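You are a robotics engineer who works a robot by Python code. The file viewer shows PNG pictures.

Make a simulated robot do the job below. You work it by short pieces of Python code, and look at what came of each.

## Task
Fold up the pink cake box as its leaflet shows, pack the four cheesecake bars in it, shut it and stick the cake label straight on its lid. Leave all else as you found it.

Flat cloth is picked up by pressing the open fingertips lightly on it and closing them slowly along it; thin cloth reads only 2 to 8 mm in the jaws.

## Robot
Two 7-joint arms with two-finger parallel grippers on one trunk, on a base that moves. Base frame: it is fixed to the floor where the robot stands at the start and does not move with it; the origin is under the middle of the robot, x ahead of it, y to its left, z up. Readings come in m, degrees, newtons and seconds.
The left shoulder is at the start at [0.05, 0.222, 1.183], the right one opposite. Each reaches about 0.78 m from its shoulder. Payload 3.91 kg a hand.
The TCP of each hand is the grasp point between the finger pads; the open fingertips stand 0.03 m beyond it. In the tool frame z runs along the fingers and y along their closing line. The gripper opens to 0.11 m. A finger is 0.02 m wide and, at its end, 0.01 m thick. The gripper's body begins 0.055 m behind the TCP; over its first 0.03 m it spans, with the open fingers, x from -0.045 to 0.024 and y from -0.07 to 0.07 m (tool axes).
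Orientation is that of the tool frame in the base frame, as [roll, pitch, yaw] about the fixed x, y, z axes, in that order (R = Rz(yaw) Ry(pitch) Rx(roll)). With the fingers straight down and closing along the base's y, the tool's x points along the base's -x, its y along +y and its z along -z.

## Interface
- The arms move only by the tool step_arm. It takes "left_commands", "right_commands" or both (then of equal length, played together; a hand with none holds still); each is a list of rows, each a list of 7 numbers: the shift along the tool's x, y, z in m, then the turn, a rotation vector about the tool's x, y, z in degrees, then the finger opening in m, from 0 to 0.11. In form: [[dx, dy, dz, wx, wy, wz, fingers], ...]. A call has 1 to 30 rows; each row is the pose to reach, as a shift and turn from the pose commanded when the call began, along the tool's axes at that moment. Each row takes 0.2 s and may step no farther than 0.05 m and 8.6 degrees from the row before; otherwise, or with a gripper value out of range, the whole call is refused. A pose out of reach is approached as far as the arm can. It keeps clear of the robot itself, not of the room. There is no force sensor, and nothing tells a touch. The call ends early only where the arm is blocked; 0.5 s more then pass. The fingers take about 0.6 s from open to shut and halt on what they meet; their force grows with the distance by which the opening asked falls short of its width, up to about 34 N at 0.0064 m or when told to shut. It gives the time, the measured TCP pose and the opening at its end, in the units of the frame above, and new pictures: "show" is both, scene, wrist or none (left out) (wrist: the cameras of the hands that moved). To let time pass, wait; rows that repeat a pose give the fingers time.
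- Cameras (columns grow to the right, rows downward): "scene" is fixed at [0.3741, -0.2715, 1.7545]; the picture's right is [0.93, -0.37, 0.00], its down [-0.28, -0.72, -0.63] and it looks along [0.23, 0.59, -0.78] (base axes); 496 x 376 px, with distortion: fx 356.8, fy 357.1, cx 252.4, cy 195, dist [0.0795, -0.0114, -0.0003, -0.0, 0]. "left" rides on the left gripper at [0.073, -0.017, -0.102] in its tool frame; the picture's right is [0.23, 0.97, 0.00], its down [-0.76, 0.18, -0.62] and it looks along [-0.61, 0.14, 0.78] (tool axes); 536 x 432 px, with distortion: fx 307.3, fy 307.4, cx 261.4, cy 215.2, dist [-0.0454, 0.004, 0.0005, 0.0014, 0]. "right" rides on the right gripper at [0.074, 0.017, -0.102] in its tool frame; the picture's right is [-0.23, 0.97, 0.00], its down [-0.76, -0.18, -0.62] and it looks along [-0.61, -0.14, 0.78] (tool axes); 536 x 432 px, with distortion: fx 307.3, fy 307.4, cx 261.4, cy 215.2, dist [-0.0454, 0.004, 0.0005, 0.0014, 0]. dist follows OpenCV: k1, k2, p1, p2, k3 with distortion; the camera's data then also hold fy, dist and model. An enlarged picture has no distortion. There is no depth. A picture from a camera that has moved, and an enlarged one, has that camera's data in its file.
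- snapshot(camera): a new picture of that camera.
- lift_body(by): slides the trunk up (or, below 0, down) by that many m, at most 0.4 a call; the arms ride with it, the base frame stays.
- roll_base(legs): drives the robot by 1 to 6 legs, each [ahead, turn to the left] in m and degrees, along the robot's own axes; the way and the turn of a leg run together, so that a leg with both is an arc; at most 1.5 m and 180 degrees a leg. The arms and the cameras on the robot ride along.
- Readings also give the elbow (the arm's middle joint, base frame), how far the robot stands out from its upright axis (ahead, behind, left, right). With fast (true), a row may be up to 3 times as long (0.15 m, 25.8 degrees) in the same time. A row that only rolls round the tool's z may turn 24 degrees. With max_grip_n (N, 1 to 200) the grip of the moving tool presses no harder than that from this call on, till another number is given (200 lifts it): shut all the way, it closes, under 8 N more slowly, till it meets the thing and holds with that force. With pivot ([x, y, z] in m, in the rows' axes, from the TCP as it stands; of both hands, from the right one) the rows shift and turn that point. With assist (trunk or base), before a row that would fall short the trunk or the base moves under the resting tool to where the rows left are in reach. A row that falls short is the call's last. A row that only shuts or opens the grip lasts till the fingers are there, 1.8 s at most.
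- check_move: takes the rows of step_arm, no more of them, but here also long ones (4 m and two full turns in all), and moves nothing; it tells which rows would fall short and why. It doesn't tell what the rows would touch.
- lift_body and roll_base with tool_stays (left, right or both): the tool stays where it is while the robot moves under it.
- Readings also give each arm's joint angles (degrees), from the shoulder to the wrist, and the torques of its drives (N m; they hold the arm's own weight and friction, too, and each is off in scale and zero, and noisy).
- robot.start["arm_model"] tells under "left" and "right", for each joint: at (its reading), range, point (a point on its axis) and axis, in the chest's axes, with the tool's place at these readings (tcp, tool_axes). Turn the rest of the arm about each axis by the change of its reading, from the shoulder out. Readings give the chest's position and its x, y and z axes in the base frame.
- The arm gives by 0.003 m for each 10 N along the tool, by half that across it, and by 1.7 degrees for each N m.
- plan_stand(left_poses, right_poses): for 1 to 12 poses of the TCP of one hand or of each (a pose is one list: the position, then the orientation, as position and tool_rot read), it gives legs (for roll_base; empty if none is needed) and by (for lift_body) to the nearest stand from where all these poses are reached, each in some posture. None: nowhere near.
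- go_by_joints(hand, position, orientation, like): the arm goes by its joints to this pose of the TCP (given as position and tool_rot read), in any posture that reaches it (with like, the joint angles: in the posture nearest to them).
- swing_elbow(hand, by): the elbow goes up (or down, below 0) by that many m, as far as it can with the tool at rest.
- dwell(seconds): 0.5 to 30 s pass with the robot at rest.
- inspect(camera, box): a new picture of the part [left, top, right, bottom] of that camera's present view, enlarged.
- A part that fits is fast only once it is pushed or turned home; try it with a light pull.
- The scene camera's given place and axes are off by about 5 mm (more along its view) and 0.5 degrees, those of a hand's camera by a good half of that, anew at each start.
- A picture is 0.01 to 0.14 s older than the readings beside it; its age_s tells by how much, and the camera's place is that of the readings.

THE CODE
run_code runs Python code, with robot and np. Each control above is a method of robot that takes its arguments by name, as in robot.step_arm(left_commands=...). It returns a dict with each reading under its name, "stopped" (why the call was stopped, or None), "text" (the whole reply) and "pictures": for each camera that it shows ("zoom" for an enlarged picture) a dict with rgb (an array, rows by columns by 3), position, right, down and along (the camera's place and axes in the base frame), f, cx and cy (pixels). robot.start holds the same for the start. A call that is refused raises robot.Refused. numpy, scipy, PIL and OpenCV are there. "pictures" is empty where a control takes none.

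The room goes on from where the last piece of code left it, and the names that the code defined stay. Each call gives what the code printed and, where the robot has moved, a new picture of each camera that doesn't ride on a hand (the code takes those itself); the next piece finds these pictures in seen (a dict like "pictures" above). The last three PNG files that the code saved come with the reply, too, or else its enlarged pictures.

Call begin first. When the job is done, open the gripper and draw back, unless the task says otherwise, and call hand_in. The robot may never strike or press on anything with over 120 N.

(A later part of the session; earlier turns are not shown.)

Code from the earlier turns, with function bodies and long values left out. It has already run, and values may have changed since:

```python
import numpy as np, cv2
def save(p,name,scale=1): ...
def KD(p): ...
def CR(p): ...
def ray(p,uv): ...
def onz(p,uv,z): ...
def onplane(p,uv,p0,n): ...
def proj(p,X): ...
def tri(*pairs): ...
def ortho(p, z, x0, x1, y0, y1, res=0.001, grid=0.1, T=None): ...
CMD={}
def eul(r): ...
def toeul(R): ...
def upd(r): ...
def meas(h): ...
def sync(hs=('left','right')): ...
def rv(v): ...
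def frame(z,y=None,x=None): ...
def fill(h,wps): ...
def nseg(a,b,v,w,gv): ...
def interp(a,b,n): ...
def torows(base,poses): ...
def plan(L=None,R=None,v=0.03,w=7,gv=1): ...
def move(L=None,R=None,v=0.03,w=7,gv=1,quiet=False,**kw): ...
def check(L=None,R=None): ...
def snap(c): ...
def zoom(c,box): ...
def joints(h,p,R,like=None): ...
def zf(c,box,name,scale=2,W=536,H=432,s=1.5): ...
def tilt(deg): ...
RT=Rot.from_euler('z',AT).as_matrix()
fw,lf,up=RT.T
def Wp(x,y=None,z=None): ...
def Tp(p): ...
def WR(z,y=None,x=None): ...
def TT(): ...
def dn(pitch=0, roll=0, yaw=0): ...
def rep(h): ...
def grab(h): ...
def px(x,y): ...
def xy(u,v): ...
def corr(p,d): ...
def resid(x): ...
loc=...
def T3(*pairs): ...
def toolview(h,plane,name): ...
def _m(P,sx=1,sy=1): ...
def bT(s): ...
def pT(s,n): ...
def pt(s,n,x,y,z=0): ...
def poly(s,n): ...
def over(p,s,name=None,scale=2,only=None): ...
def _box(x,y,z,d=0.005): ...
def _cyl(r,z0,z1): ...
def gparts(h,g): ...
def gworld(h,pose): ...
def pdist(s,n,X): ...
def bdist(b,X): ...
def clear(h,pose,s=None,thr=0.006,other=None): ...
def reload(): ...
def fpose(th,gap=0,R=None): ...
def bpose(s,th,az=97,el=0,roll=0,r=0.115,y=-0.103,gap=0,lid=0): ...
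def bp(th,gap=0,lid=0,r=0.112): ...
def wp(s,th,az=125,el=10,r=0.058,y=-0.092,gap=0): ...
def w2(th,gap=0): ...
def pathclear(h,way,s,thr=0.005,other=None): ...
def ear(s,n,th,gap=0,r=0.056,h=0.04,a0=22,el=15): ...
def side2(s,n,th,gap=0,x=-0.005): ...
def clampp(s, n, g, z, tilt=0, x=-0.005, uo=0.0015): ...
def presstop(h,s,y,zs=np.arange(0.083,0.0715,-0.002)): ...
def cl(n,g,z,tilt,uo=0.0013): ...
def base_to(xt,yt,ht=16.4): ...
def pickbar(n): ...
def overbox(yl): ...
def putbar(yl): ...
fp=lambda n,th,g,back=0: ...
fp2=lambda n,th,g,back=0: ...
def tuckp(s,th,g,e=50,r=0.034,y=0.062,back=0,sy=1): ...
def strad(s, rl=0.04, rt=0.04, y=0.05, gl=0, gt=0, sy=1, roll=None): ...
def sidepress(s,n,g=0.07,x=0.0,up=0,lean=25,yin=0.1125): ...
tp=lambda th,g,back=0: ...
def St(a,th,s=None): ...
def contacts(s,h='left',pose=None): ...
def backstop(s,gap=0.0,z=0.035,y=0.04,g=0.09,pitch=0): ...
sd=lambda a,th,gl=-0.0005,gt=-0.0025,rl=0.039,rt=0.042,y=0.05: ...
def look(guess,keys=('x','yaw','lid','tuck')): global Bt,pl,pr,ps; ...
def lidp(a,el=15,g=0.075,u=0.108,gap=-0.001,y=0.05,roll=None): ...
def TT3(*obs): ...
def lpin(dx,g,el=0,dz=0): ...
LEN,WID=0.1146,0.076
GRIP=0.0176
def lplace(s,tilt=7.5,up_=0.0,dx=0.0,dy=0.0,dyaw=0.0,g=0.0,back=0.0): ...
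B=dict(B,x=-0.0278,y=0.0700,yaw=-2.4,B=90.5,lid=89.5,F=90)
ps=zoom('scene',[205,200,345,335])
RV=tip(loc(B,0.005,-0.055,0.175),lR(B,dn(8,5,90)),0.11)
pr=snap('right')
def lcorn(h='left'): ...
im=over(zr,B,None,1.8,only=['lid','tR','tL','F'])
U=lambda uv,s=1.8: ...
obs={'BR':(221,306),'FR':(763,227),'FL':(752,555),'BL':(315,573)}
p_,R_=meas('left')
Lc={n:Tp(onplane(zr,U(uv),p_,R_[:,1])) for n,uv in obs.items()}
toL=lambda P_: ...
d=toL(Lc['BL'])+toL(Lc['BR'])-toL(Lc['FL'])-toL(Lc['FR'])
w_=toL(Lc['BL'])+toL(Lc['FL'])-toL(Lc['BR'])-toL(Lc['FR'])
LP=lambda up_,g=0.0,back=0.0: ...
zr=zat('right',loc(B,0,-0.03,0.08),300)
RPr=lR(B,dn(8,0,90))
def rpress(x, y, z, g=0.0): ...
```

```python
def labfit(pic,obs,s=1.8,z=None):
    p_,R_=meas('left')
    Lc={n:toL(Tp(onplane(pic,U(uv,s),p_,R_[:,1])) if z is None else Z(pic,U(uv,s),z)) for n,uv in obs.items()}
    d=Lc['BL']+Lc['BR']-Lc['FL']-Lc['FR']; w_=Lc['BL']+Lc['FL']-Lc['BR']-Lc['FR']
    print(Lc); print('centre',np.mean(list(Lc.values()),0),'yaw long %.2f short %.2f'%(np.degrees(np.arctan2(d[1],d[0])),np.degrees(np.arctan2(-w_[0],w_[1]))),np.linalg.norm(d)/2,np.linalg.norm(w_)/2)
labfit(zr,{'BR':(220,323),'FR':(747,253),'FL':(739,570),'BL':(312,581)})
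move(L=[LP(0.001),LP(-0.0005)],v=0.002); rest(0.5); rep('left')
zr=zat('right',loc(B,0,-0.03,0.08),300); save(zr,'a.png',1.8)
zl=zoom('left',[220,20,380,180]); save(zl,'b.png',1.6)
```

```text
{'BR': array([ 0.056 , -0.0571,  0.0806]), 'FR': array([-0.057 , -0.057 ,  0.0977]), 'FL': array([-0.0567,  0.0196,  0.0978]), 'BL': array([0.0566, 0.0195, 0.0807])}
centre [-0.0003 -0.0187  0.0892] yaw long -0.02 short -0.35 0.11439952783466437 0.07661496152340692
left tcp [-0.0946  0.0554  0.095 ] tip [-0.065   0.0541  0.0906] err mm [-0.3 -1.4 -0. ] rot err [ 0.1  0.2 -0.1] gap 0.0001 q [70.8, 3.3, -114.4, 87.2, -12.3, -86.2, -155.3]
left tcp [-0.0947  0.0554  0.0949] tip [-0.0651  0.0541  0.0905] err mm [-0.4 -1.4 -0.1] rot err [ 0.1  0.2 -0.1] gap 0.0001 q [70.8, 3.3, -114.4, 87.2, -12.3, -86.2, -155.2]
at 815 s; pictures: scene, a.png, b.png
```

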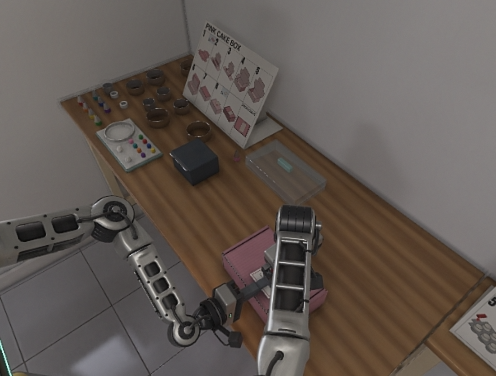

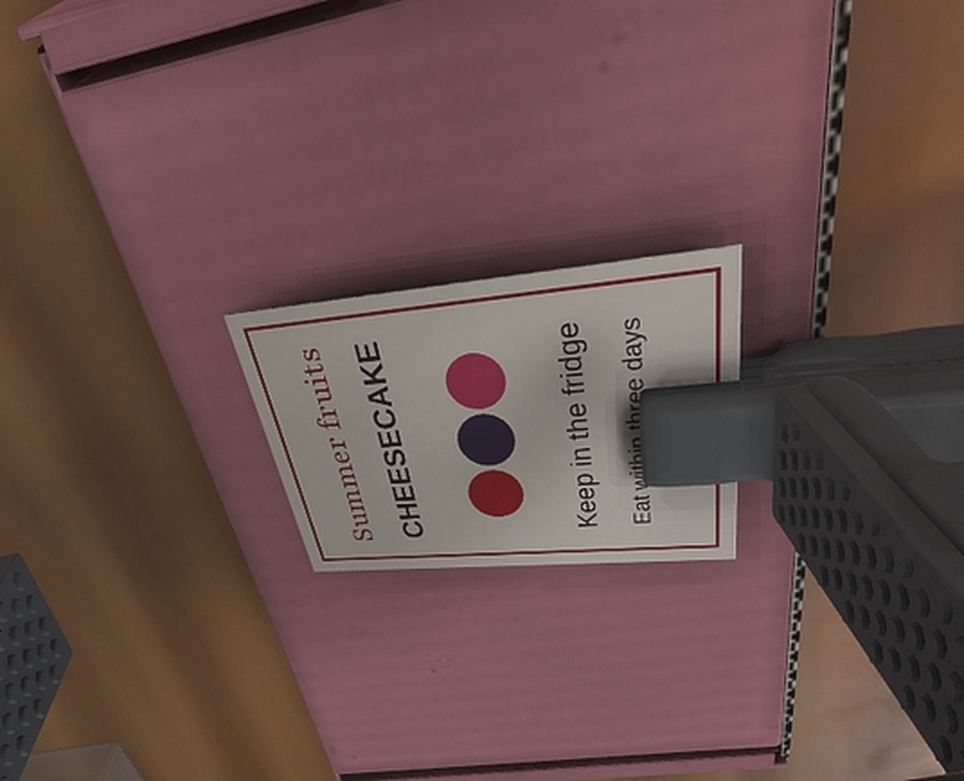

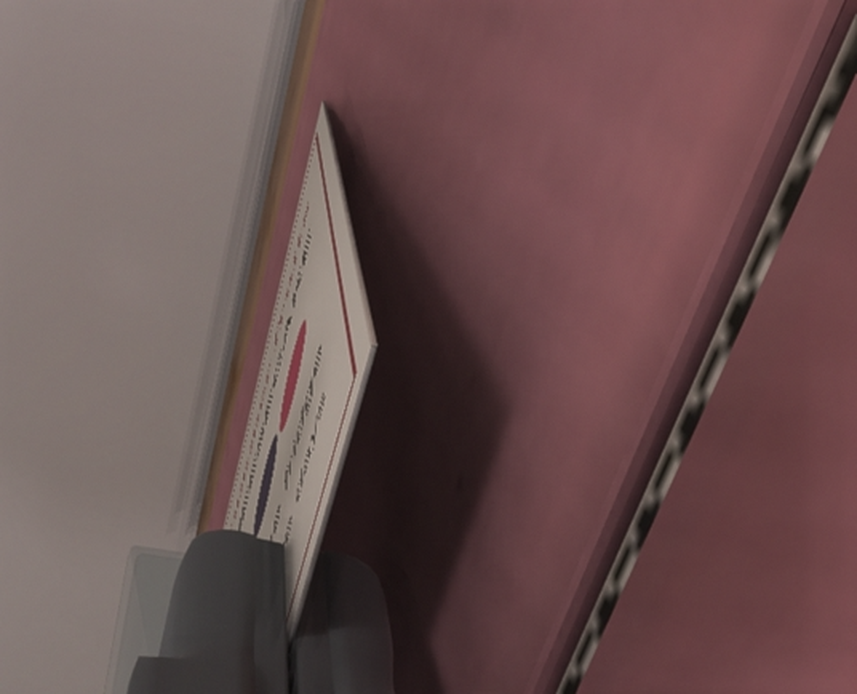

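```python
move(R=[rpress(0.044,-0.0195,0.12),rpress(0.044,-0.0195,0.087)],v=0.015)
for z_ in (0.082,0.079,0.0765,0.0745):
    move(R=[rpress(0.044,-0.0195,z_)],v=0.003)
rest(0.5); rep('left'); rep('right')
pr=snap('right'); save(pr,'a.png',1.6)
zl=zoom('left',[200,0,400,200]); save(zl,'b.png',1.6)
```

```text
right tcp [0.0184 0.0474 0.1179] tip [0.0226 0.0471 0.0882] err mm [-1.6 -1.1 -0.1] rot err [-0.3  0.   0.3] gap 0.0001 q [80.7, -13.6, -35.6, 10.6, 29.6, -82.5, -67.7]
NOTE ['right hand out of reach, approached as far as the arm can: row 1 (row 1: the arm is stretched; short by 0.003 m and 0.0 degrees)']
STOPPED None
Traceback (most recent call last):
  File "code178", line 3, in <module>
    move(R=[rpress(0.044,-0.0195,z_)],v=0.003)
    ~~~~^^^^^^^^^^^^^^^^^^^^^^^^^^^^^^^^^^^^^^
RuntimeError: move stopped
at 819 s; pictures: scene
```

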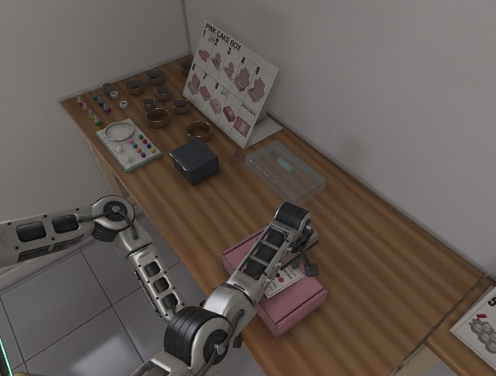

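```python
rep('right'); rep('left')
RPr=lR(B,dn(25,5,90))
print(clear('right',rpress(0.044,-0.02,0.08),B,thr=0.015,other=LP(0)))
move(R=[(CMD['right'][0]+0.015*up-0.005*fw,None,None),rpress(0.044,-0.0195,0.10)],v=0.01)
RPr=lR(B,dn(25,0,90))
check(R=[rpress(0.044,-0.02,0.09),rpress(0.044,-0.02,0.068)])
move(R=[rpress(0.044,-0.0195,0.087)],v=0.01)
pr=snap('right'); save(pr,'a.png',1.6)
zl=zoom('left',[200,0,400,200]); save(zl,'b.png',1.6)
```

```text
right tcp [0.0184 0.0473 0.1179] tip [0.0226 0.047  0.0882] err mm [0. 0. 0.] rot err [0. 0. 0.] gap 0.0001 q [80.7, -13.6, -35.6, 10.6, 29.6, -82.6, -67.7]
left tcp [-0.0948  0.0555  0.0949] tip [-0.0651  0.0542  0.0905] err mm [-0.5 -1.3 -0.1] rot err [ 0.1  0.2 -0.1] gap 0.0001 q [71.4, 3.4, -114.6, 87.7, -11.8, -86.4, -155.2]
['f+/lid 1.7', 'f-/lid 6.1']
right tcp [0.0117 0.0451 0.1307] tip [0.0244 0.047  0.1036] err mm [ 1.  -1.  -0.2] rot err [ 0.1  0.2 -0.1] gap 0.0001 q [58.5, 0.0, -35.3, 61.4, 21.6, -87.8, -54.9]
every row is in reach
right tcp [0.0117 0.0484 0.118 ] tip [0.0245 0.0479 0.0908] err mm [ 0.9 -0.5  0. ] rot err [ 0.3 -0.1 -0.1] gap 0.0001 q [59.0, -1.4, -38.5, 58.3, 18.6, -87.5, -54.5]
at 822 s; pictures: scene, a.png, b.png
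```

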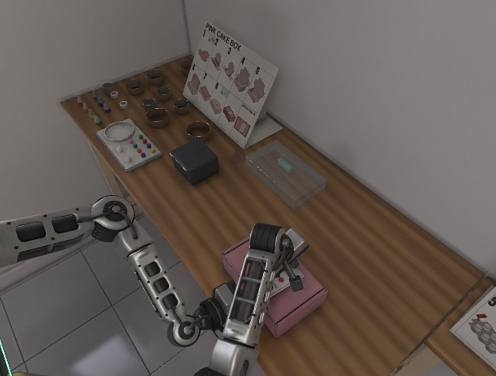

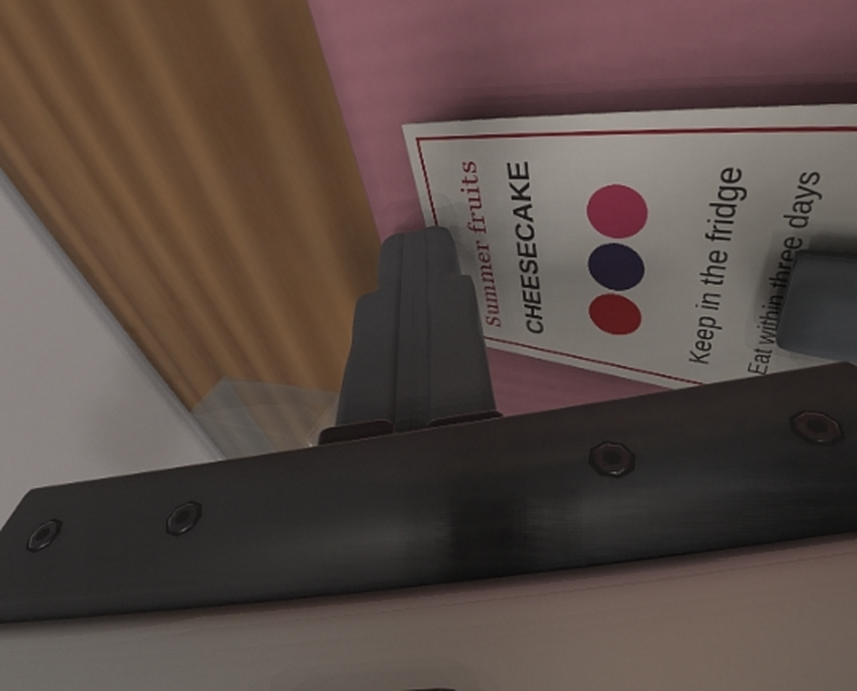

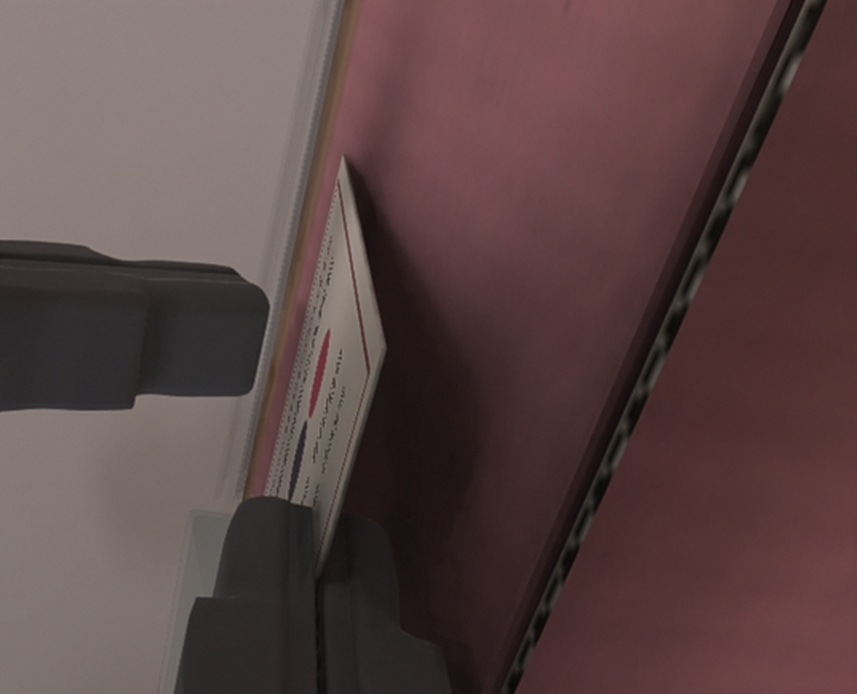

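```python
for z_ in (0.083,0.080,0.0775,0.075):
    move(R=[rpress(0.039,-0.0195,z_)],v=0.003)
rest(0.5); rep('left'); rep('right')
pr=snap('right'); save(pr,'a.png',1.6)
zl=zoom('left',[200,0,400,200]); save(zl,'b.png',1.6)
```

```text
right tcp [0.0055 0.048  0.1131] tip [0.0182 0.0476 0.086 ] err mm [-0.4 -1.1 -0.9] rot err [ 0.3 -0.2 -0.1] gap 0.0001 q [57.9, -1.0, -38.7, 60.3, 18.3, -88.1, -53.9]
right tcp [0.0058 0.0487 0.1109] tip [0.0185 0.0483 0.0837] err mm [-0.  -0.3 -0.1] rot err [ 0.3 -0.1 -0.1] gap 0.0001 q [57.6, -1.0, -38.8, 60.1, 18.3, -87.6, -53.9]
right tcp [0.0056 0.0488 0.1105] tip [0.0185 0.0483 0.0834] err mm [-0.2 -0.3  2. ] rot err [ 0.2 -0.4 -0.1] gap 0.0001 q [57.5, -1.0, -38.8, 60.1, 18.2, -87.5, -53.9]
right tcp [0.005  0.0487 0.1098] tip [0.018  0.0482 0.0827] err mm [-0.8 -0.4  3.8] rot err [ 0.2 -0.5 -0. ] gap 0.0001 q [57.4, -1.0, -38.8, 60.2, 18.1, -87.3, -53.8]
left tcp [-0.0948  0.0555  0.0948] tip [-0.0651  0.0542  0.0904] err mm [-0.5 -1.3 -0.2] rot err [ 0.1  0.2 -0.1] gap 0.0001 q [71.1, 3.3, -114.7, 87.3, -12.0, -86.2, -155.0]
right tcp [0.0051 0.0488 0.1097] tip [0.018  0.0484 0.0826] err mm [-0.8 -0.3  3.7] rot err [ 0.4 -0.6 -0.1] gap 0.0001 q [57.4, -1.0, -38.9, 60.2, 18.0, -87.3, -53.8]
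at 825 s; pictures: scene, a.png, b.png
```

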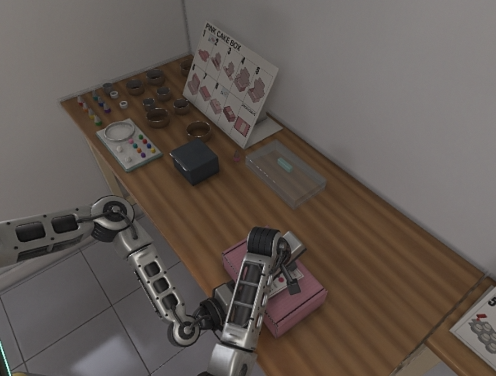

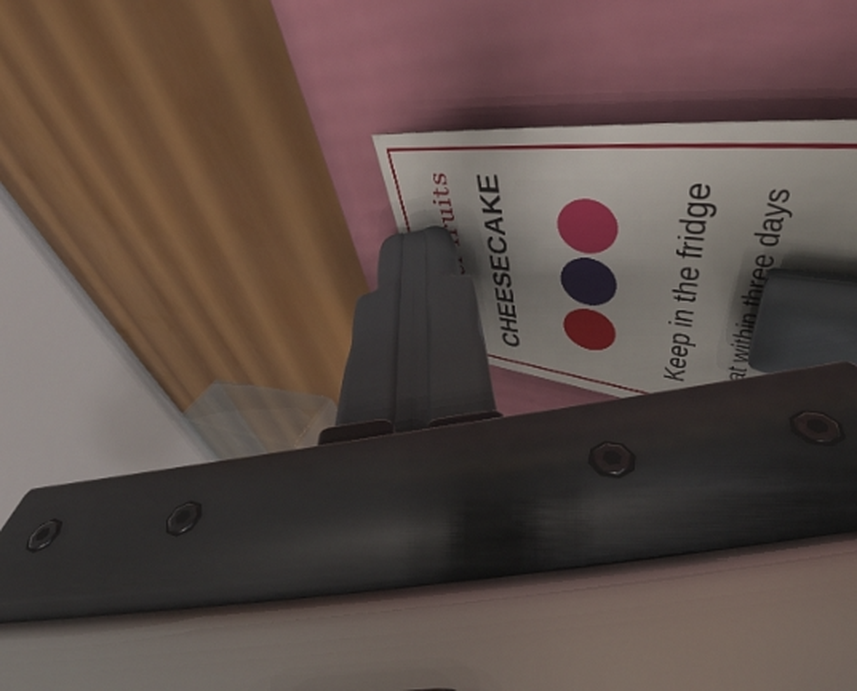

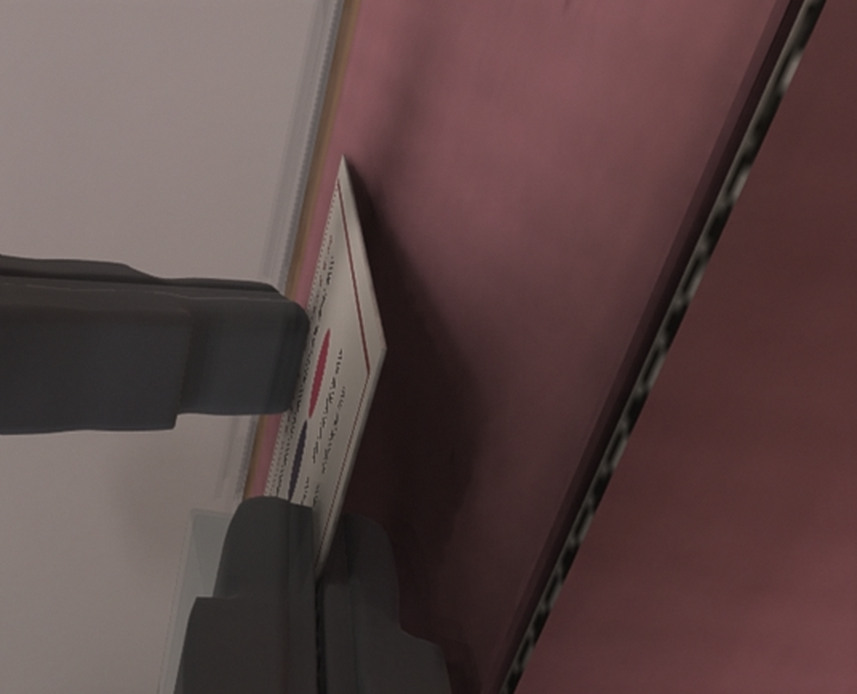

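```python
move(L=[LP(0.001,g=0.007)],v=0.003); rest(0.5); rep('left'); rep('right')
pr=snap('right'); save(pr,'a.png',1.4)
move(L=[LP(0.001,g=0.007,back=0.012),LP(0.001,g=0.007,back=0.035)],v=0.003); rest(0.5); rep('right')
pr=snap('right'); save(pr,'b.png',1.6)
pl=snap('left'); save(pl,'c.png',1.6)
```

```text
left tcp [-0.0946  0.0562  0.0957] tip [-0.0649  0.0549  0.0913] err mm [-0.3 -0.6 -0.8] rot err [ 0.1  0.2 -0.1] gap 0.0081 q [71.3, 3.3, -114.7, 87.6, -11.9, -86.4, -155.1]
left tcp [-0.0947  0.0561  0.0957] tip [-0.0651  0.0548  0.0913] err mm [-0.4 -0.6 -0.8] rot err [ 0.1  0.2 -0.1] gap 0.0081 q [71.2, 3.3, -114.7, 87.6, -11.9, -86.4, -155.1]
right tcp [0.0059 0.0473 0.1083] tip [0.0187 0.0469 0.0812] err mm [ 0.1 -1.8  2.3] rot err [ 0.3 -0.4  0.1] gap 0.0001 q [57.3, -1.0, -38.9, 60.1, 18.0, -87.2, -53.8]
left tcp [-0.1287  0.0576  0.1014] tip [-0.099   0.0563  0.097 ] err mm [ 0.2 -0.6 -0.2] rot err [ 0.1  0.2 -0.1] gap 0.008 q [70.8, 4.1, -115.2, 94.9, -12.6, -93.2, -156.0]
right tcp [0.004  0.0477 0.1063] tip [0.0168 0.0473 0.0791] err mm [-1.8 -1.4  0.3] rot err [ 0.2 -0.1 -0. ] gap 0.0001 q [57.2, -1.0, -38.9, 59.9, 18.1, -87.1, -53.8]
at 830 s; pictures: scene, a.png, b.png, c.png
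```

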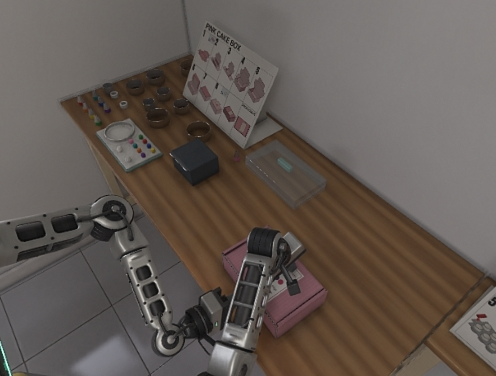

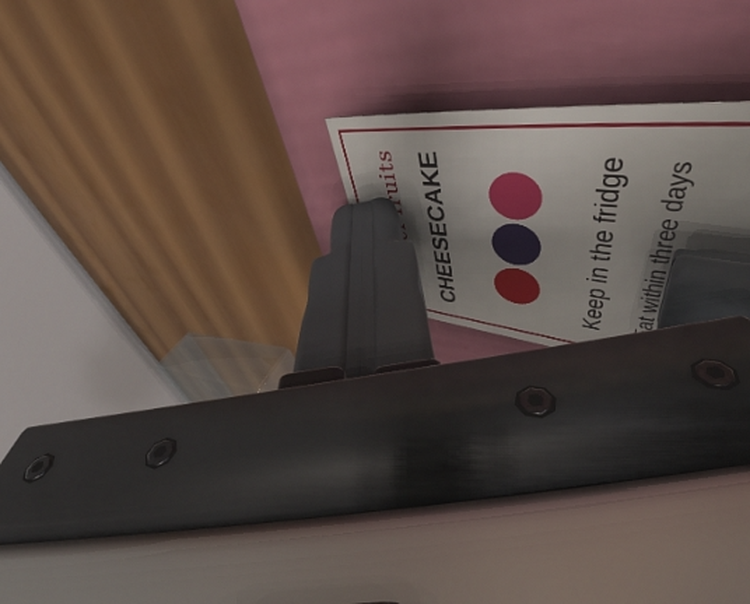

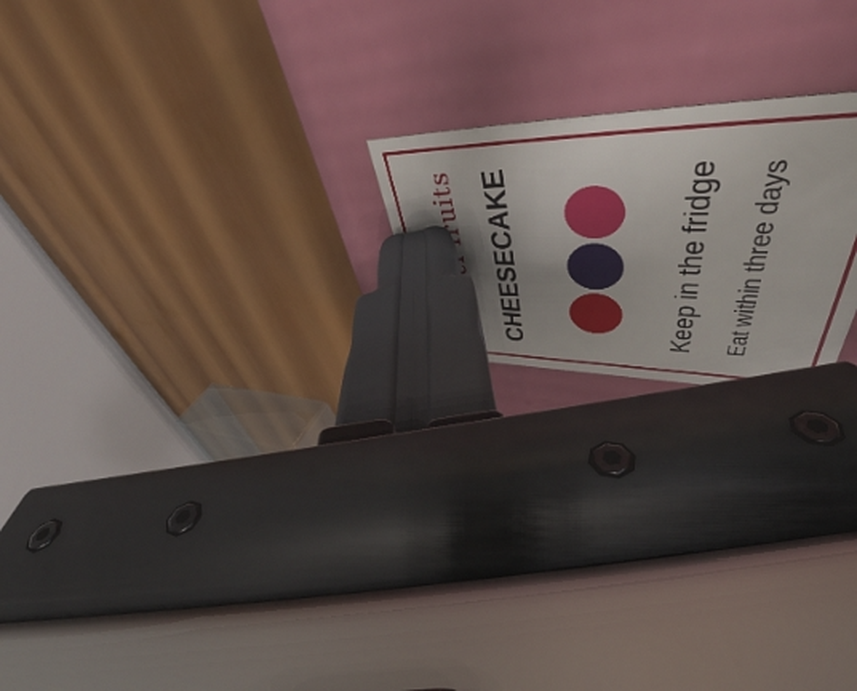

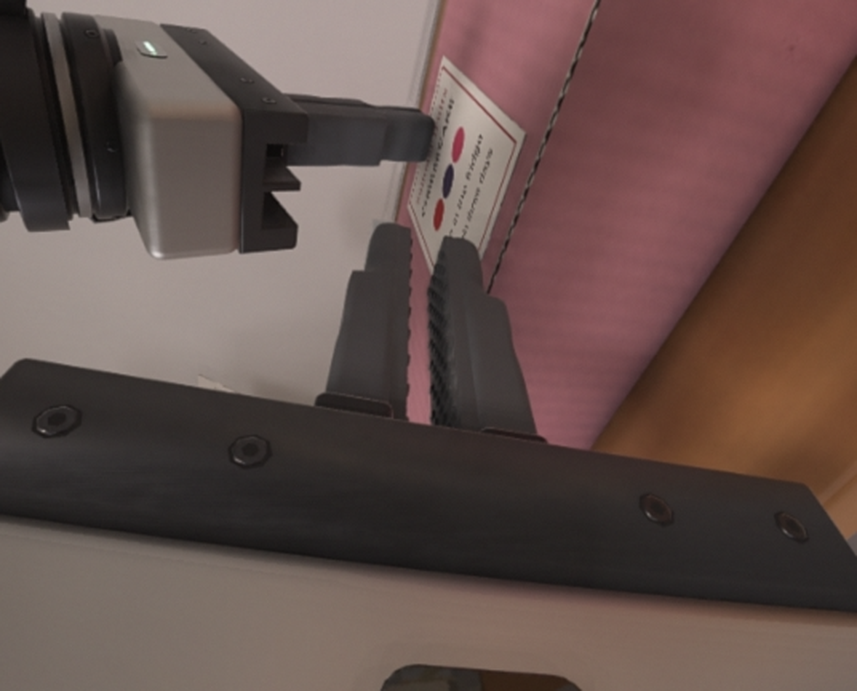

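```python
c_=CMD['left']
move(R=[rpress(0.039,-0.0195,0.10)],v=0.008)
move(L=[(c_[0]-0.03*fw+0.03*up,None,0.02),(c_[0]-0.06*fw+0.06*up+0.15*lf,None,0.06)],v=0.025)
move(R=[(RV[0],RV[1],0.11)],v=0.02); rest(0.5)
zr=zat('right',loc(B,0,-0.03,0.08),300); save(zr,'a.png',1.8)
pl=snap('left'); save(pl,'b.png',1.4)
```

```text
right tcp [0.0053 0.0483 0.1312] tip [0.0181 0.0478 0.104 ] err mm [-0.5 -0.8  0.2] rot err [ 0.2 -0.1 -0. ] gap 0.0001 q [59.2, -1.0, -38.2, 61.3, 18.9, -90.3, -54.0]
left tcp [-0.1882  0.2064  0.1626] tip [-0.1585  0.205   0.1582] err mm [ 0.7 -1.8  1. ] rot err [ 0.1  0.1 -0.4] gap 0.0598 q [81.3, 33.3, -123.0, 131.8, -19.4, -99.9, -156.1]
right tcp [-0.031   0.0116  0.2045] tip [-0.0267  0.0141  0.1749] err mm [-1.6 -0.8 -0.1] rot err [ 0.1 -0.  -0.1] gap 0.11 q [67.0, 1.3, -28.4, 61.6, 31.8, -111.9, -58.2]
at 835 s; pictures: scene, a.png, b.png
```

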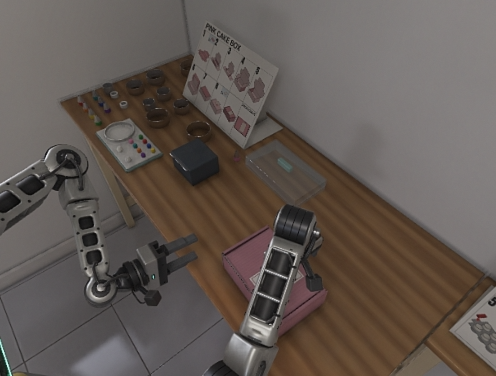

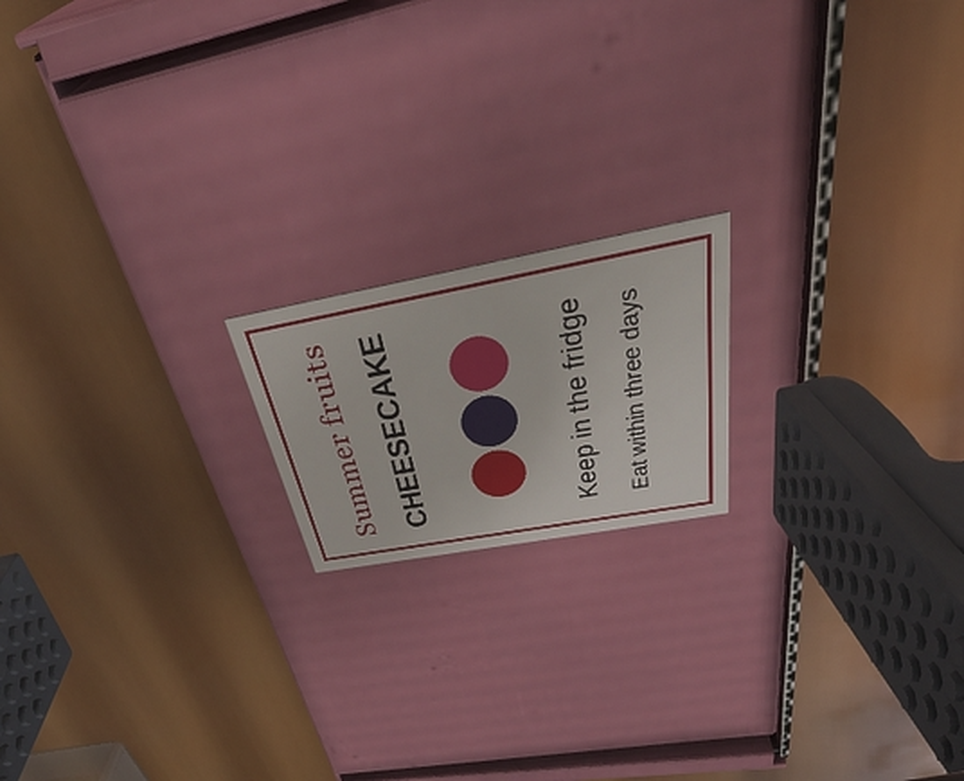

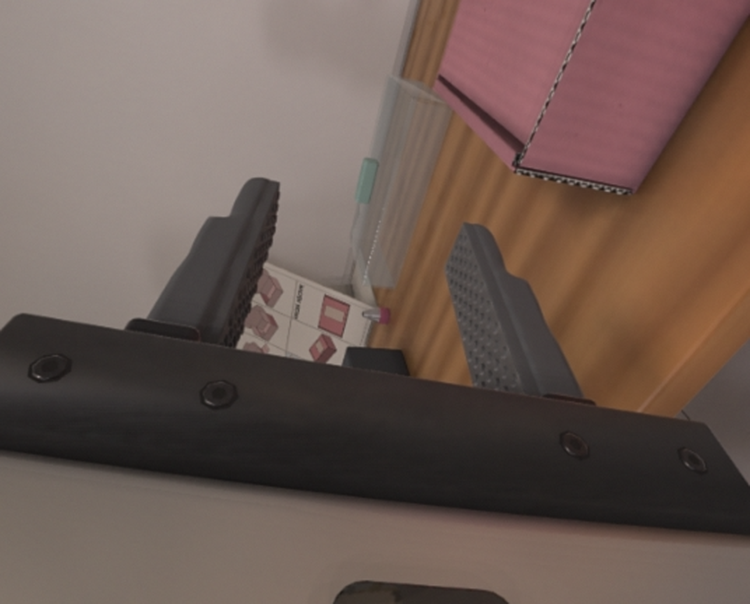

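```python
Bt=efit(B,[zr,pl],['x','y','yaw','lid'],only=['lid','tR','tL','F','sR','sL'])
def onlid(pic,uv,s_,sc=1.8):
    T=pT(s_,'lid'); P_=Tp(onplane(pic,U(uv,sc),Wp(T[:3,3]+T[:3,:3]@np.array([0,0,-0.0015])),RT@T[:3,2])); L=(P_-T[:3,3])@T[:3,:3]; return np.array([0.224-L[0],L[1]])
for lid_ in (89.5,91,92):
    s_=dict(B,lid=lid_)
    Lc={n:onlid(zr,uv,s_) for n,uv in {'BR':(225,320),'FR':(730,212),'FL':(728,513),'BL':(316,573),'lBR':(59,99),'lR':(360,3),'lBL':(338,772),'lFL':(772,735),'lFR':(817,0)}.items()}
    ang=lambda a,b:np.degrees(np.arctan2(*(Lc[a]-Lc[b])[::-1]))
    print(lid_,'label long %.2f %.2f short %.2f %.2f | lid side %.2f %.2f back %.2f front %.2f'%(ang('BR','FR'),ang('BL','FL'),ang('BL','BR')-90,ang('FL','FR')-90,ang('lBR','lR'),ang('lBL','lFL'),ang('lBL','lBR')-90,ang('lFL','lFR')-90),'centre',np.mean([Lc[k] for k in('BR','FR','FL','BL')],0),'size',np.linalg.norm(Lc['BL']-Lc['BR']),np.linalg.norm(Lc['FL']-Lc['FR']),np.linalg.norm(Lc['BL']-Lc['FL']),Lc['lBR'],Lc['lBL'],Lc['lFL'])
```

```text
{'x': -0.0261, 'y': 0.0678, 'yaw': -2.5, 'lid': 87.4} n 374 med 0.62
89.5 label long 0.64 1.32 short -0.42 -0.03 | lid side 1.63 1.29 back -0.44 front -0.25 centre [-0.0014 -0.0184] size 0.0762553036443255 0.0748922048538863 0.1133271111005426 [ 0.0723 -0.1059] [0.074  0.1091] [-0.0716  0.1058]
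91 label long 0.07 0.22 short -0.42 -0.03 | lid side 1.42 -0.42 back -0.43 front -0.25 centre [-0.0016 -0.0173] size 0.07642161199504971 0.07610469563944876 0.11397597628902571 [ 0.0724 -0.1059] [0.074  0.1091] [-0.0723  0.1101]
92 label long -0.31 -0.51 short -0.42 -0.03 | lid side 1.28 -1.56 back -0.43 front -0.25 centre [-0.0017 -0.0165] size 0.07653047549705919 0.07691820348158661 0.11447515763350682 [ 0.0724 -0.1059] [0.074  0.1091] [-0.0729  0.1131]
at 835 s; pictures: none, as the robot has not moved
```

```python
RPr=lR(B,dn(22,5,90))
def presson(x,y,z0=0.078,zmin=0.062,lim=0.003):
    move(R=[rpress(x,y,0.092)],v=0.02,quiet=True); z=z0
    while z>zmin:
        move(R=[rpress(x,y,z)],v=0.006,quiet=True); e=(meas('right')[0]-CMD['right'][0])[2]
        if e>lim: break
        z-=0.002
    rest(0.7); print('press',x,y,'cmd z %.4f'%z,'err %.1f'%(e*1000),'tip',tippos('right'))
    move(R=[rpress(x,y,0.092)],v=0.01,quiet=True)
check(R=[rpress(0.038,y_,z_) for y_,z_ in ((-0.04,0.1),(-0.04,0.068),(0.004,0.068))]+[rpress(-0.045,0.004,0.064),rpress(-0.045,-0.04,0.064)])
move(R=[(None,None,0.0)]); move(R=[rpress(0.038,-0.04,0.12)],v=0.02)
for x_,y_ in ((0.038,-0.040),(0.038,0.004),(0.018,-0.018),(-0.003,-0.018)):
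    presson(x_,y_)
pl=snap('left'); save(pl,'b.png',1.4); pr=snap('right'); save(pr,'a.png',1.4)
```

```text
every row is in reach
right tcp [-0.0306  0.012   0.204 ] tip [-0.0263  0.0145  0.1744] err mm [-1.2 -0.4 -0.6] rot err [ 0.1 -0.  -0.1] gap 0.0 q [67.1, 1.2, -28.5, 61.4, 31.8, -111.8, -58.2]
right tcp [0.0056 0.0251 0.1509] tip [0.0171 0.027  0.1232] err mm [ 0.1 -0.7 -0.2] rot err [-0.  -0.2 -0.2] gap 0.0 q [60.0, 1.9, -33.1, 63.4, 24.0, -93.4, -56.9]
press 0.038 -0.04 cmd z 0.0720 err 4.5 tip [0.0165 0.028  0.0799]
press 0.038 0.004 cmd z 0.0720 err 4.2 tip [0.0188 0.0718 0.0795]
press 0.018 -0.018 cmd z 0.0700 err 5.6 tip [-0.0018  0.0497  0.0791]
press -0.003 -0.018 cmd z 0.0700 err 4.7 tip [-0.0232  0.0512  0.078 ]
at 857 s; pictures: scene, b.png, a.png
```

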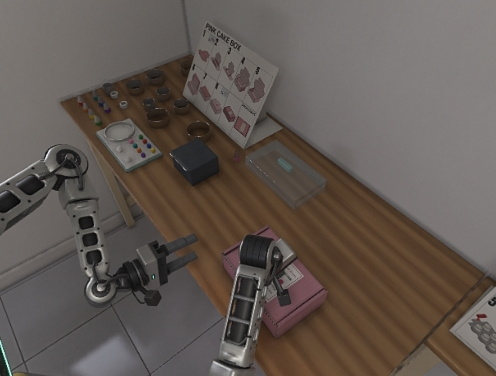

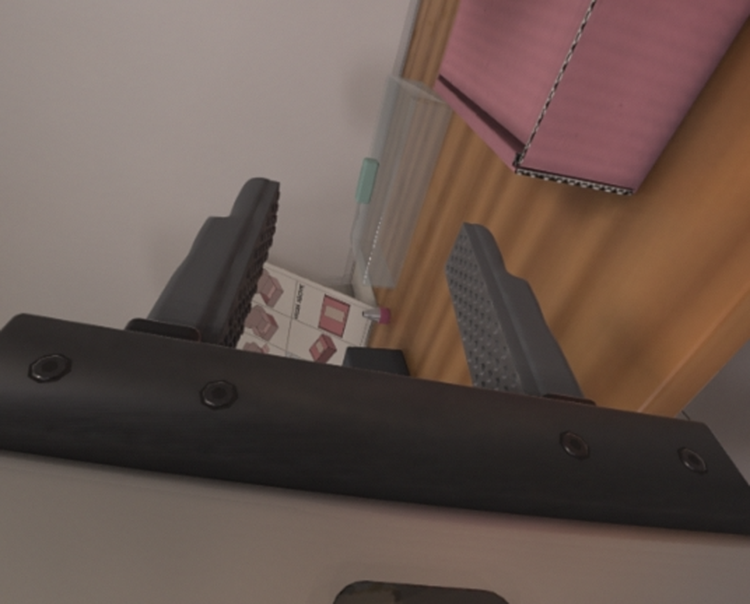

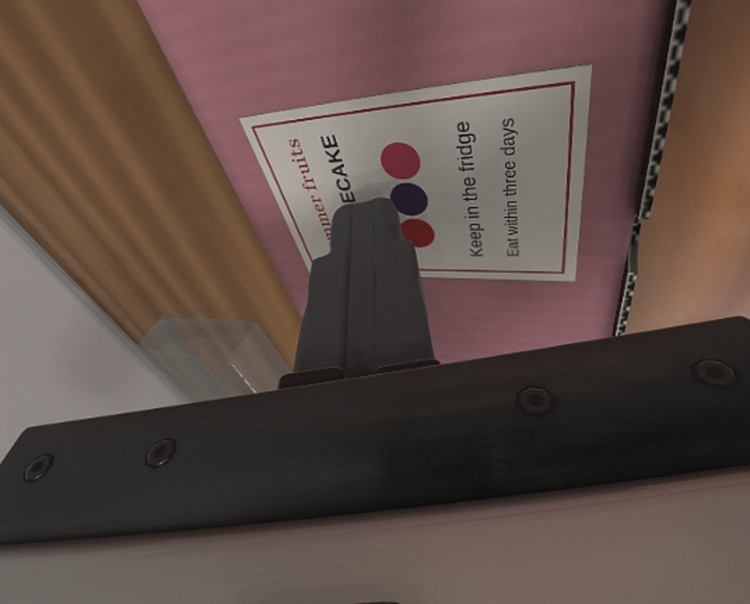

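```python
for x_,y_ in ((-0.025,-0.018),(-0.046,0.004),(-0.046,-0.040)):
    presson(x_,y_,z0=0.075)
move(R=[rpress(-0.03,-0.04,0.13)],v=0.02)
move(R=[(RV[0],RV[1],0.11)],v=0.02); rest(0.5)
zr=zat('right',loc(B,0,-0.03,0.08),300); save(zr,'a.png',1.8)
zl=zoom('left',[300,0,480,160]); save(zl,'b.png',1.6)
```

```text
press -0.025 -0.018 cmd z 0.0710 err 3.9 tip [-0.0458  0.051   0.0764]
press -0.046 0.004 cmd z 0.0710 err 4.2 tip [-0.0652  0.0748  0.0776]
press -0.046 -0.04 cmd z 0.0690 err 3.9 tip [-0.0671  0.031   0.0763]
right tcp [-0.0624  0.0284  0.1632] tip [-0.051   0.0304  0.1355] err mm [ 0.  -0.3  2.1] rot err [ 0.2 -0.1 -0.1] gap 0.0 q [51.9, 6.0, -34.1, 86.2, 24.7, -105.3, -49.5]
right tcp [-0.0281  0.01    0.2066] tip [-0.0238  0.0126  0.177 ] err mm [ 1.3 -2.4  2. ] rot err [ 0.3 -0.   0.3] gap 0.1098 q [68.0, 1.8, -29.4, 60.6, 33.2, -111.4, -58.4]
at 873 s; pictures: scene, a.png, b.png
```

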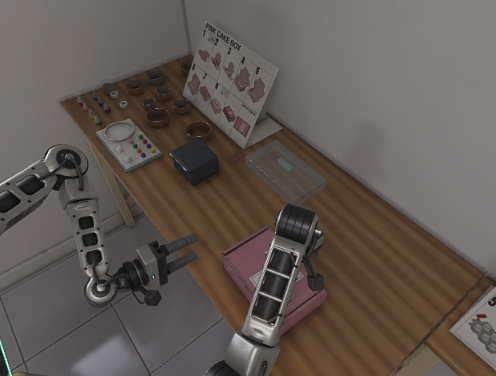

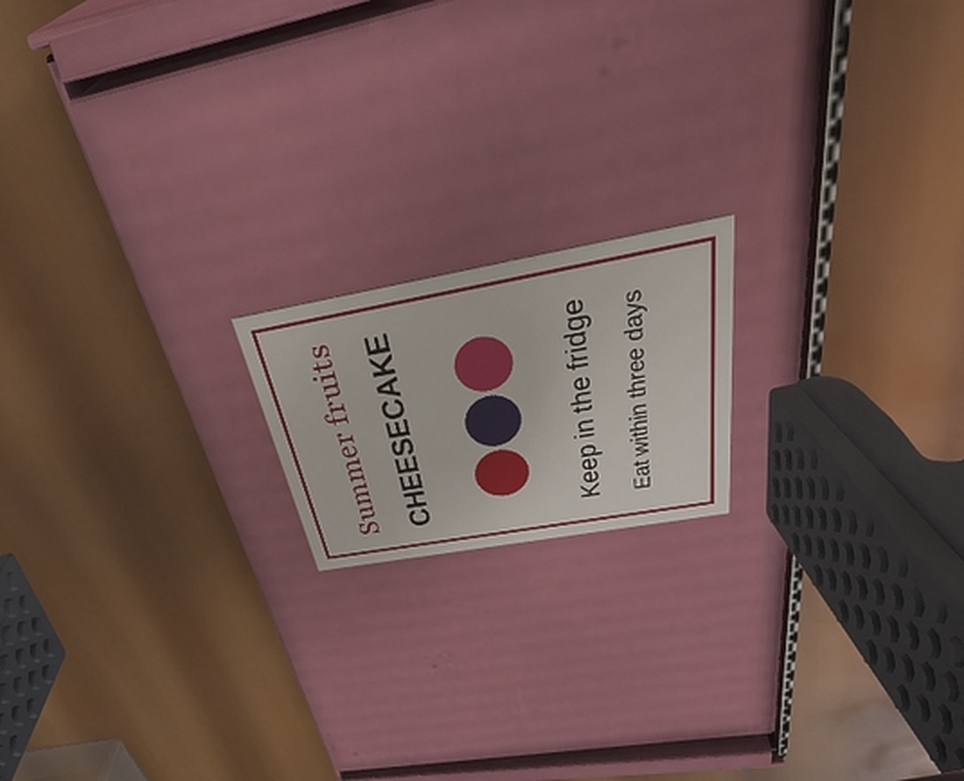

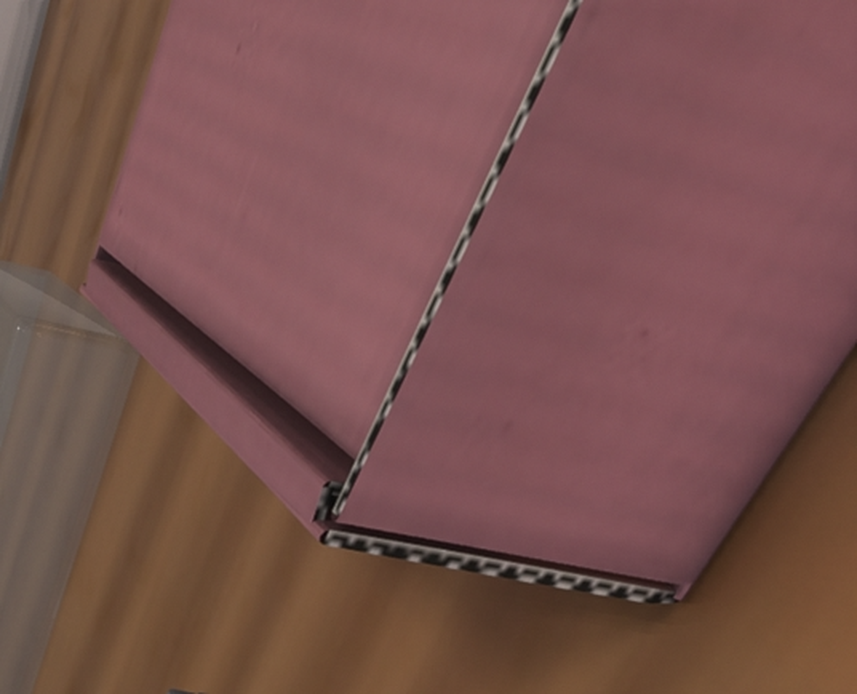

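```python
zr0=zr
move(R=[(None,None,0.0)]); move(R=[rpress(-0.003,-0.018,0.11),rpress(-0.003,-0.018,0.085)],v=0.015)
move(R=[rpress(-0.003,-0.018,0.0728)],v=0.004); rest(0.5); rep('right')
a0=zoom('right',[120,20,480,260])
move(R=[rpress(-0.003,-0.025,0.0728)],v=0.002); rest(0.5); rep('right')
a1=zoom('right',[120,20,480,260])
move(R=[rpress(-0.003,-0.025,0.10)],v=0.01)
move(R=[(RV[0],RV[1],0.11)],v=0.02); rest(0.5)
zr=zat('right',loc(B,0,-0.03,0.08),300); save(zr,'a.png',1.8)
save(np.hstack([a0['rgb'],a1['rgb']]),'b.png',1.2)
```

```text
right tcp [-0.0282  0.0102  0.2061] tip [-0.0238  0.0126  0.1765] err mm [ 1.2 -2.3  1.5] rot err [ 0.1 -0.2  0.1] gap 0.0 q [67.8, 1.9, -29.5, 60.9, 33.0, -111.3, -58.2]
right tcp [-0.0331  0.0484  0.1171] tip [-0.0218  0.0505  0.0894] err mm [ 1.5 -1.1  1. ] rot err [ 0.4  0.2 -0.3] gap 0.0 q [52.3, 2.6, -36.8, 73.8, 22.7, -94.8, -50.6]
right tcp [-0.0349  0.0478  0.1061] tip [-0.0236  0.0498  0.0784] err mm [-0.4 -1.7  2.2] rot err [ 0.3 -0.  -0.3] gap 0.0 q [51.1, 2.9, -37.1, 73.6, 22.3, -93.4, -50.6]
right tcp [-0.0349  0.0479  0.106 ] tip [-0.0236  0.0499  0.0783] err mm [-0.3 -1.6  2.1] rot err [ 0.3  0.2 -0.3] gap 0.0 q [51.2, 2.9, -37.1, 73.5, 22.3, -93.4, -50.6]
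right tcp [-0.0345  0.0425  0.1064] tip [-0.0232  0.0446  0.0787] err mm [ 0.3 -0.1  2.5] rot err [ 0.4  0.1 -0.3] gap 0.0 q [50.2, 3.1, -35.5, 74.3, 21.6, -93.8, -51.8]
right tcp [-0.0346  0.0426  0.1063] tip [-0.0233  0.0446  0.0786] err mm [0.3 0.  2.4] rot err [ 0.3  0.1 -0.4] gap 0.0 q [50.3, 3.1, -35.6, 74.3, 21.5, -93.9, -51.8]
right tcp [-0.0346  0.0403  0.1307] tip [-0.0234  0.0423  0.103 ] err mm [ 0.2 -2.2 -0.4] rot err [ 0.3  0.2 -0.4] gap 0.0 q [52.7, 2.8, -34.8, 75.3, 22.5, -97.3, -51.7]
right tcp [-0.03    0.0095  0.2067] tip [-0.0256  0.0119  0.1771] err mm [-0.7 -3.   2.1] rot err [-0.  -0.3 -0.1] gap 0.1097 q [67.5, 1.4, -28.8, 61.0, 32.0, -111.5, -58.4]
at 882 s; pictures: scene, a.png, b.png
```

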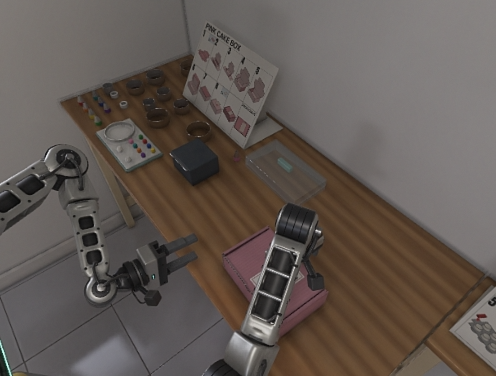

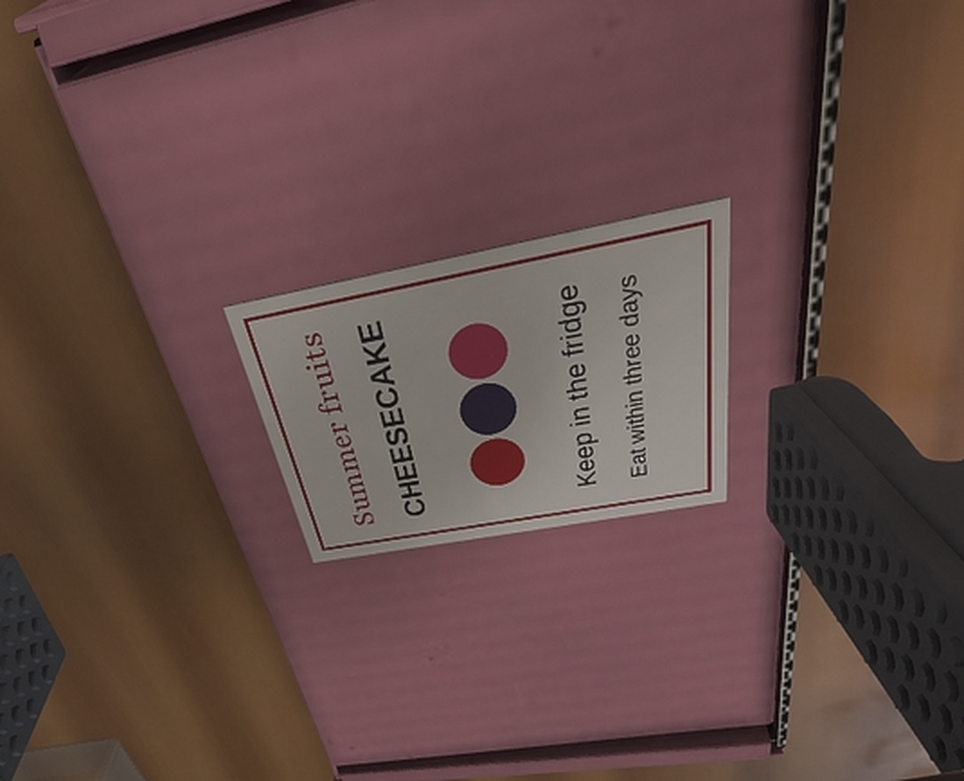

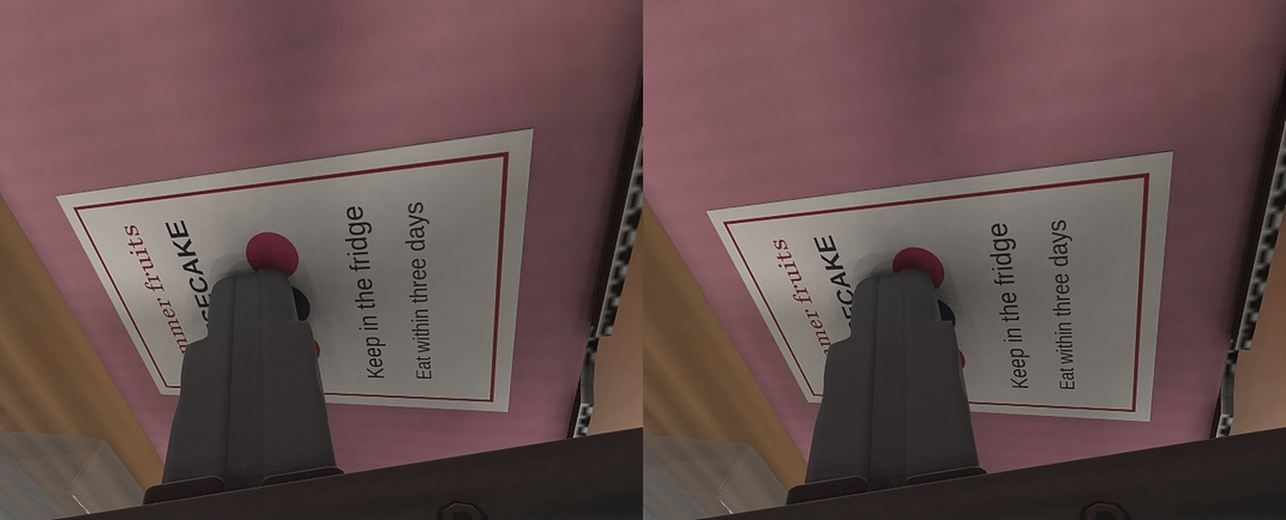

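```python
move(R=[tip([-0.12,-0.12,0.22],dn(20,5,90),0.11),tip([-0.27,-0.22,0.22],dn(20,5,90),0.11)],L=[(CMD['left'][0]+0.12*lf-0.04*fw+0.03*up,None,0.11)],v=0.025)
rest(10)
pe=snap('scene'); p0=robot.start['pictures']['scene']
save(np.hstack([p0['rgb'],pe['rgb']]),'a.png',1.7)
ps=zoom('scene',[205,210,345,335]); save(ps,'b.png',1.8)
save(top(ps,0.075,-0.13,0.08,-0.08,0.22,0.0004,None),'c.png')
```

```text
NOTE ['left hand out of reach, approached as far as the arm can: row 6 (row 6: joint 4 at its end (1 is at the shoulder); short by 0.016 m and 0.0 degrees)']
STOPPED None
Traceback (most recent call last):
  File "code187", line 1, in <module>
    move(R=[tip([-0.12,-0.12,0.22],dn(20,5,90),0.11),tip([-0.27,-0.22,0.22],dn(20,5,90),0.11)],L=[(CMD['left'][0]+0.12*lf-0.04*fw+0.03*up,None,0.11)],v=0.025)
    ~~~~^^^^^^^^^^^^^^^^^^^^^^^^^^^^^^^^^^^^^^^^^^^^^^^^^^^^^^^^^^^^^^^^^^^^^^^^^^^^^^^^^^^^^^^^^^^^^^^^^^^^^^^^^^^^^^^^^^^^^^^^^^^^^^^^^^^^^^^^^^^^^^^^^^^^^^
RuntimeError: move stopped
at 883 s; pictures: scene
```

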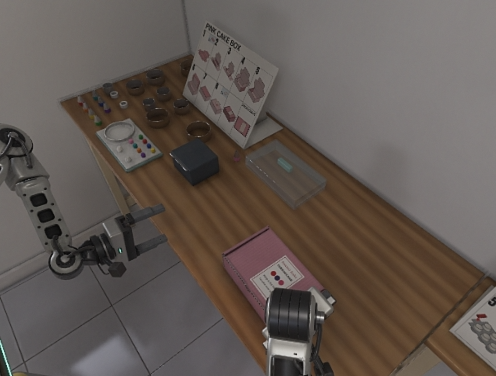

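```python
resync('left'); resync('right'); rep('left')
move(R=[tip([-0.22,-0.22,0.20],dn(10,5,90),0.11)],v=0.025)
rest(10)
pe=snap('scene'); p0=robot.start['pictures']['scene']
save(np.hstack([p0['rgb'],pe['rgb']]),'a.png',1.7)
ps=zoom('scene',[205,210,345,345]); save(ps,'b.png',1.8)
save(top(ps,0.075,-0.13,0.08,-0.08,0.22,0.0004,None),'c.png')
```

```text
left tcp [-0.2184  0.2967  0.1828] tip [-0.1888  0.2953  0.1784] err mm [-0.  -0.1 -0.1] rot err [0. 0. 0.] gap 0.1031 q [89.4, 56.2, -134.2, 143.9, -29.6, -89.7, -155.6]
right tcp [-0.2255 -0.2227  0.2301] tip [-0.2203 -0.2202  0.2007] err mm [-0.3 -0.1  0.7] rot err [-0.2 -0.2  0.4] gap 0.1097 q [56.6, 72.9, -39.4, 118.2, 87.1, -99.7, -49.4]
at 896 s; pictures: scene, a.png, b.png, c.png
```

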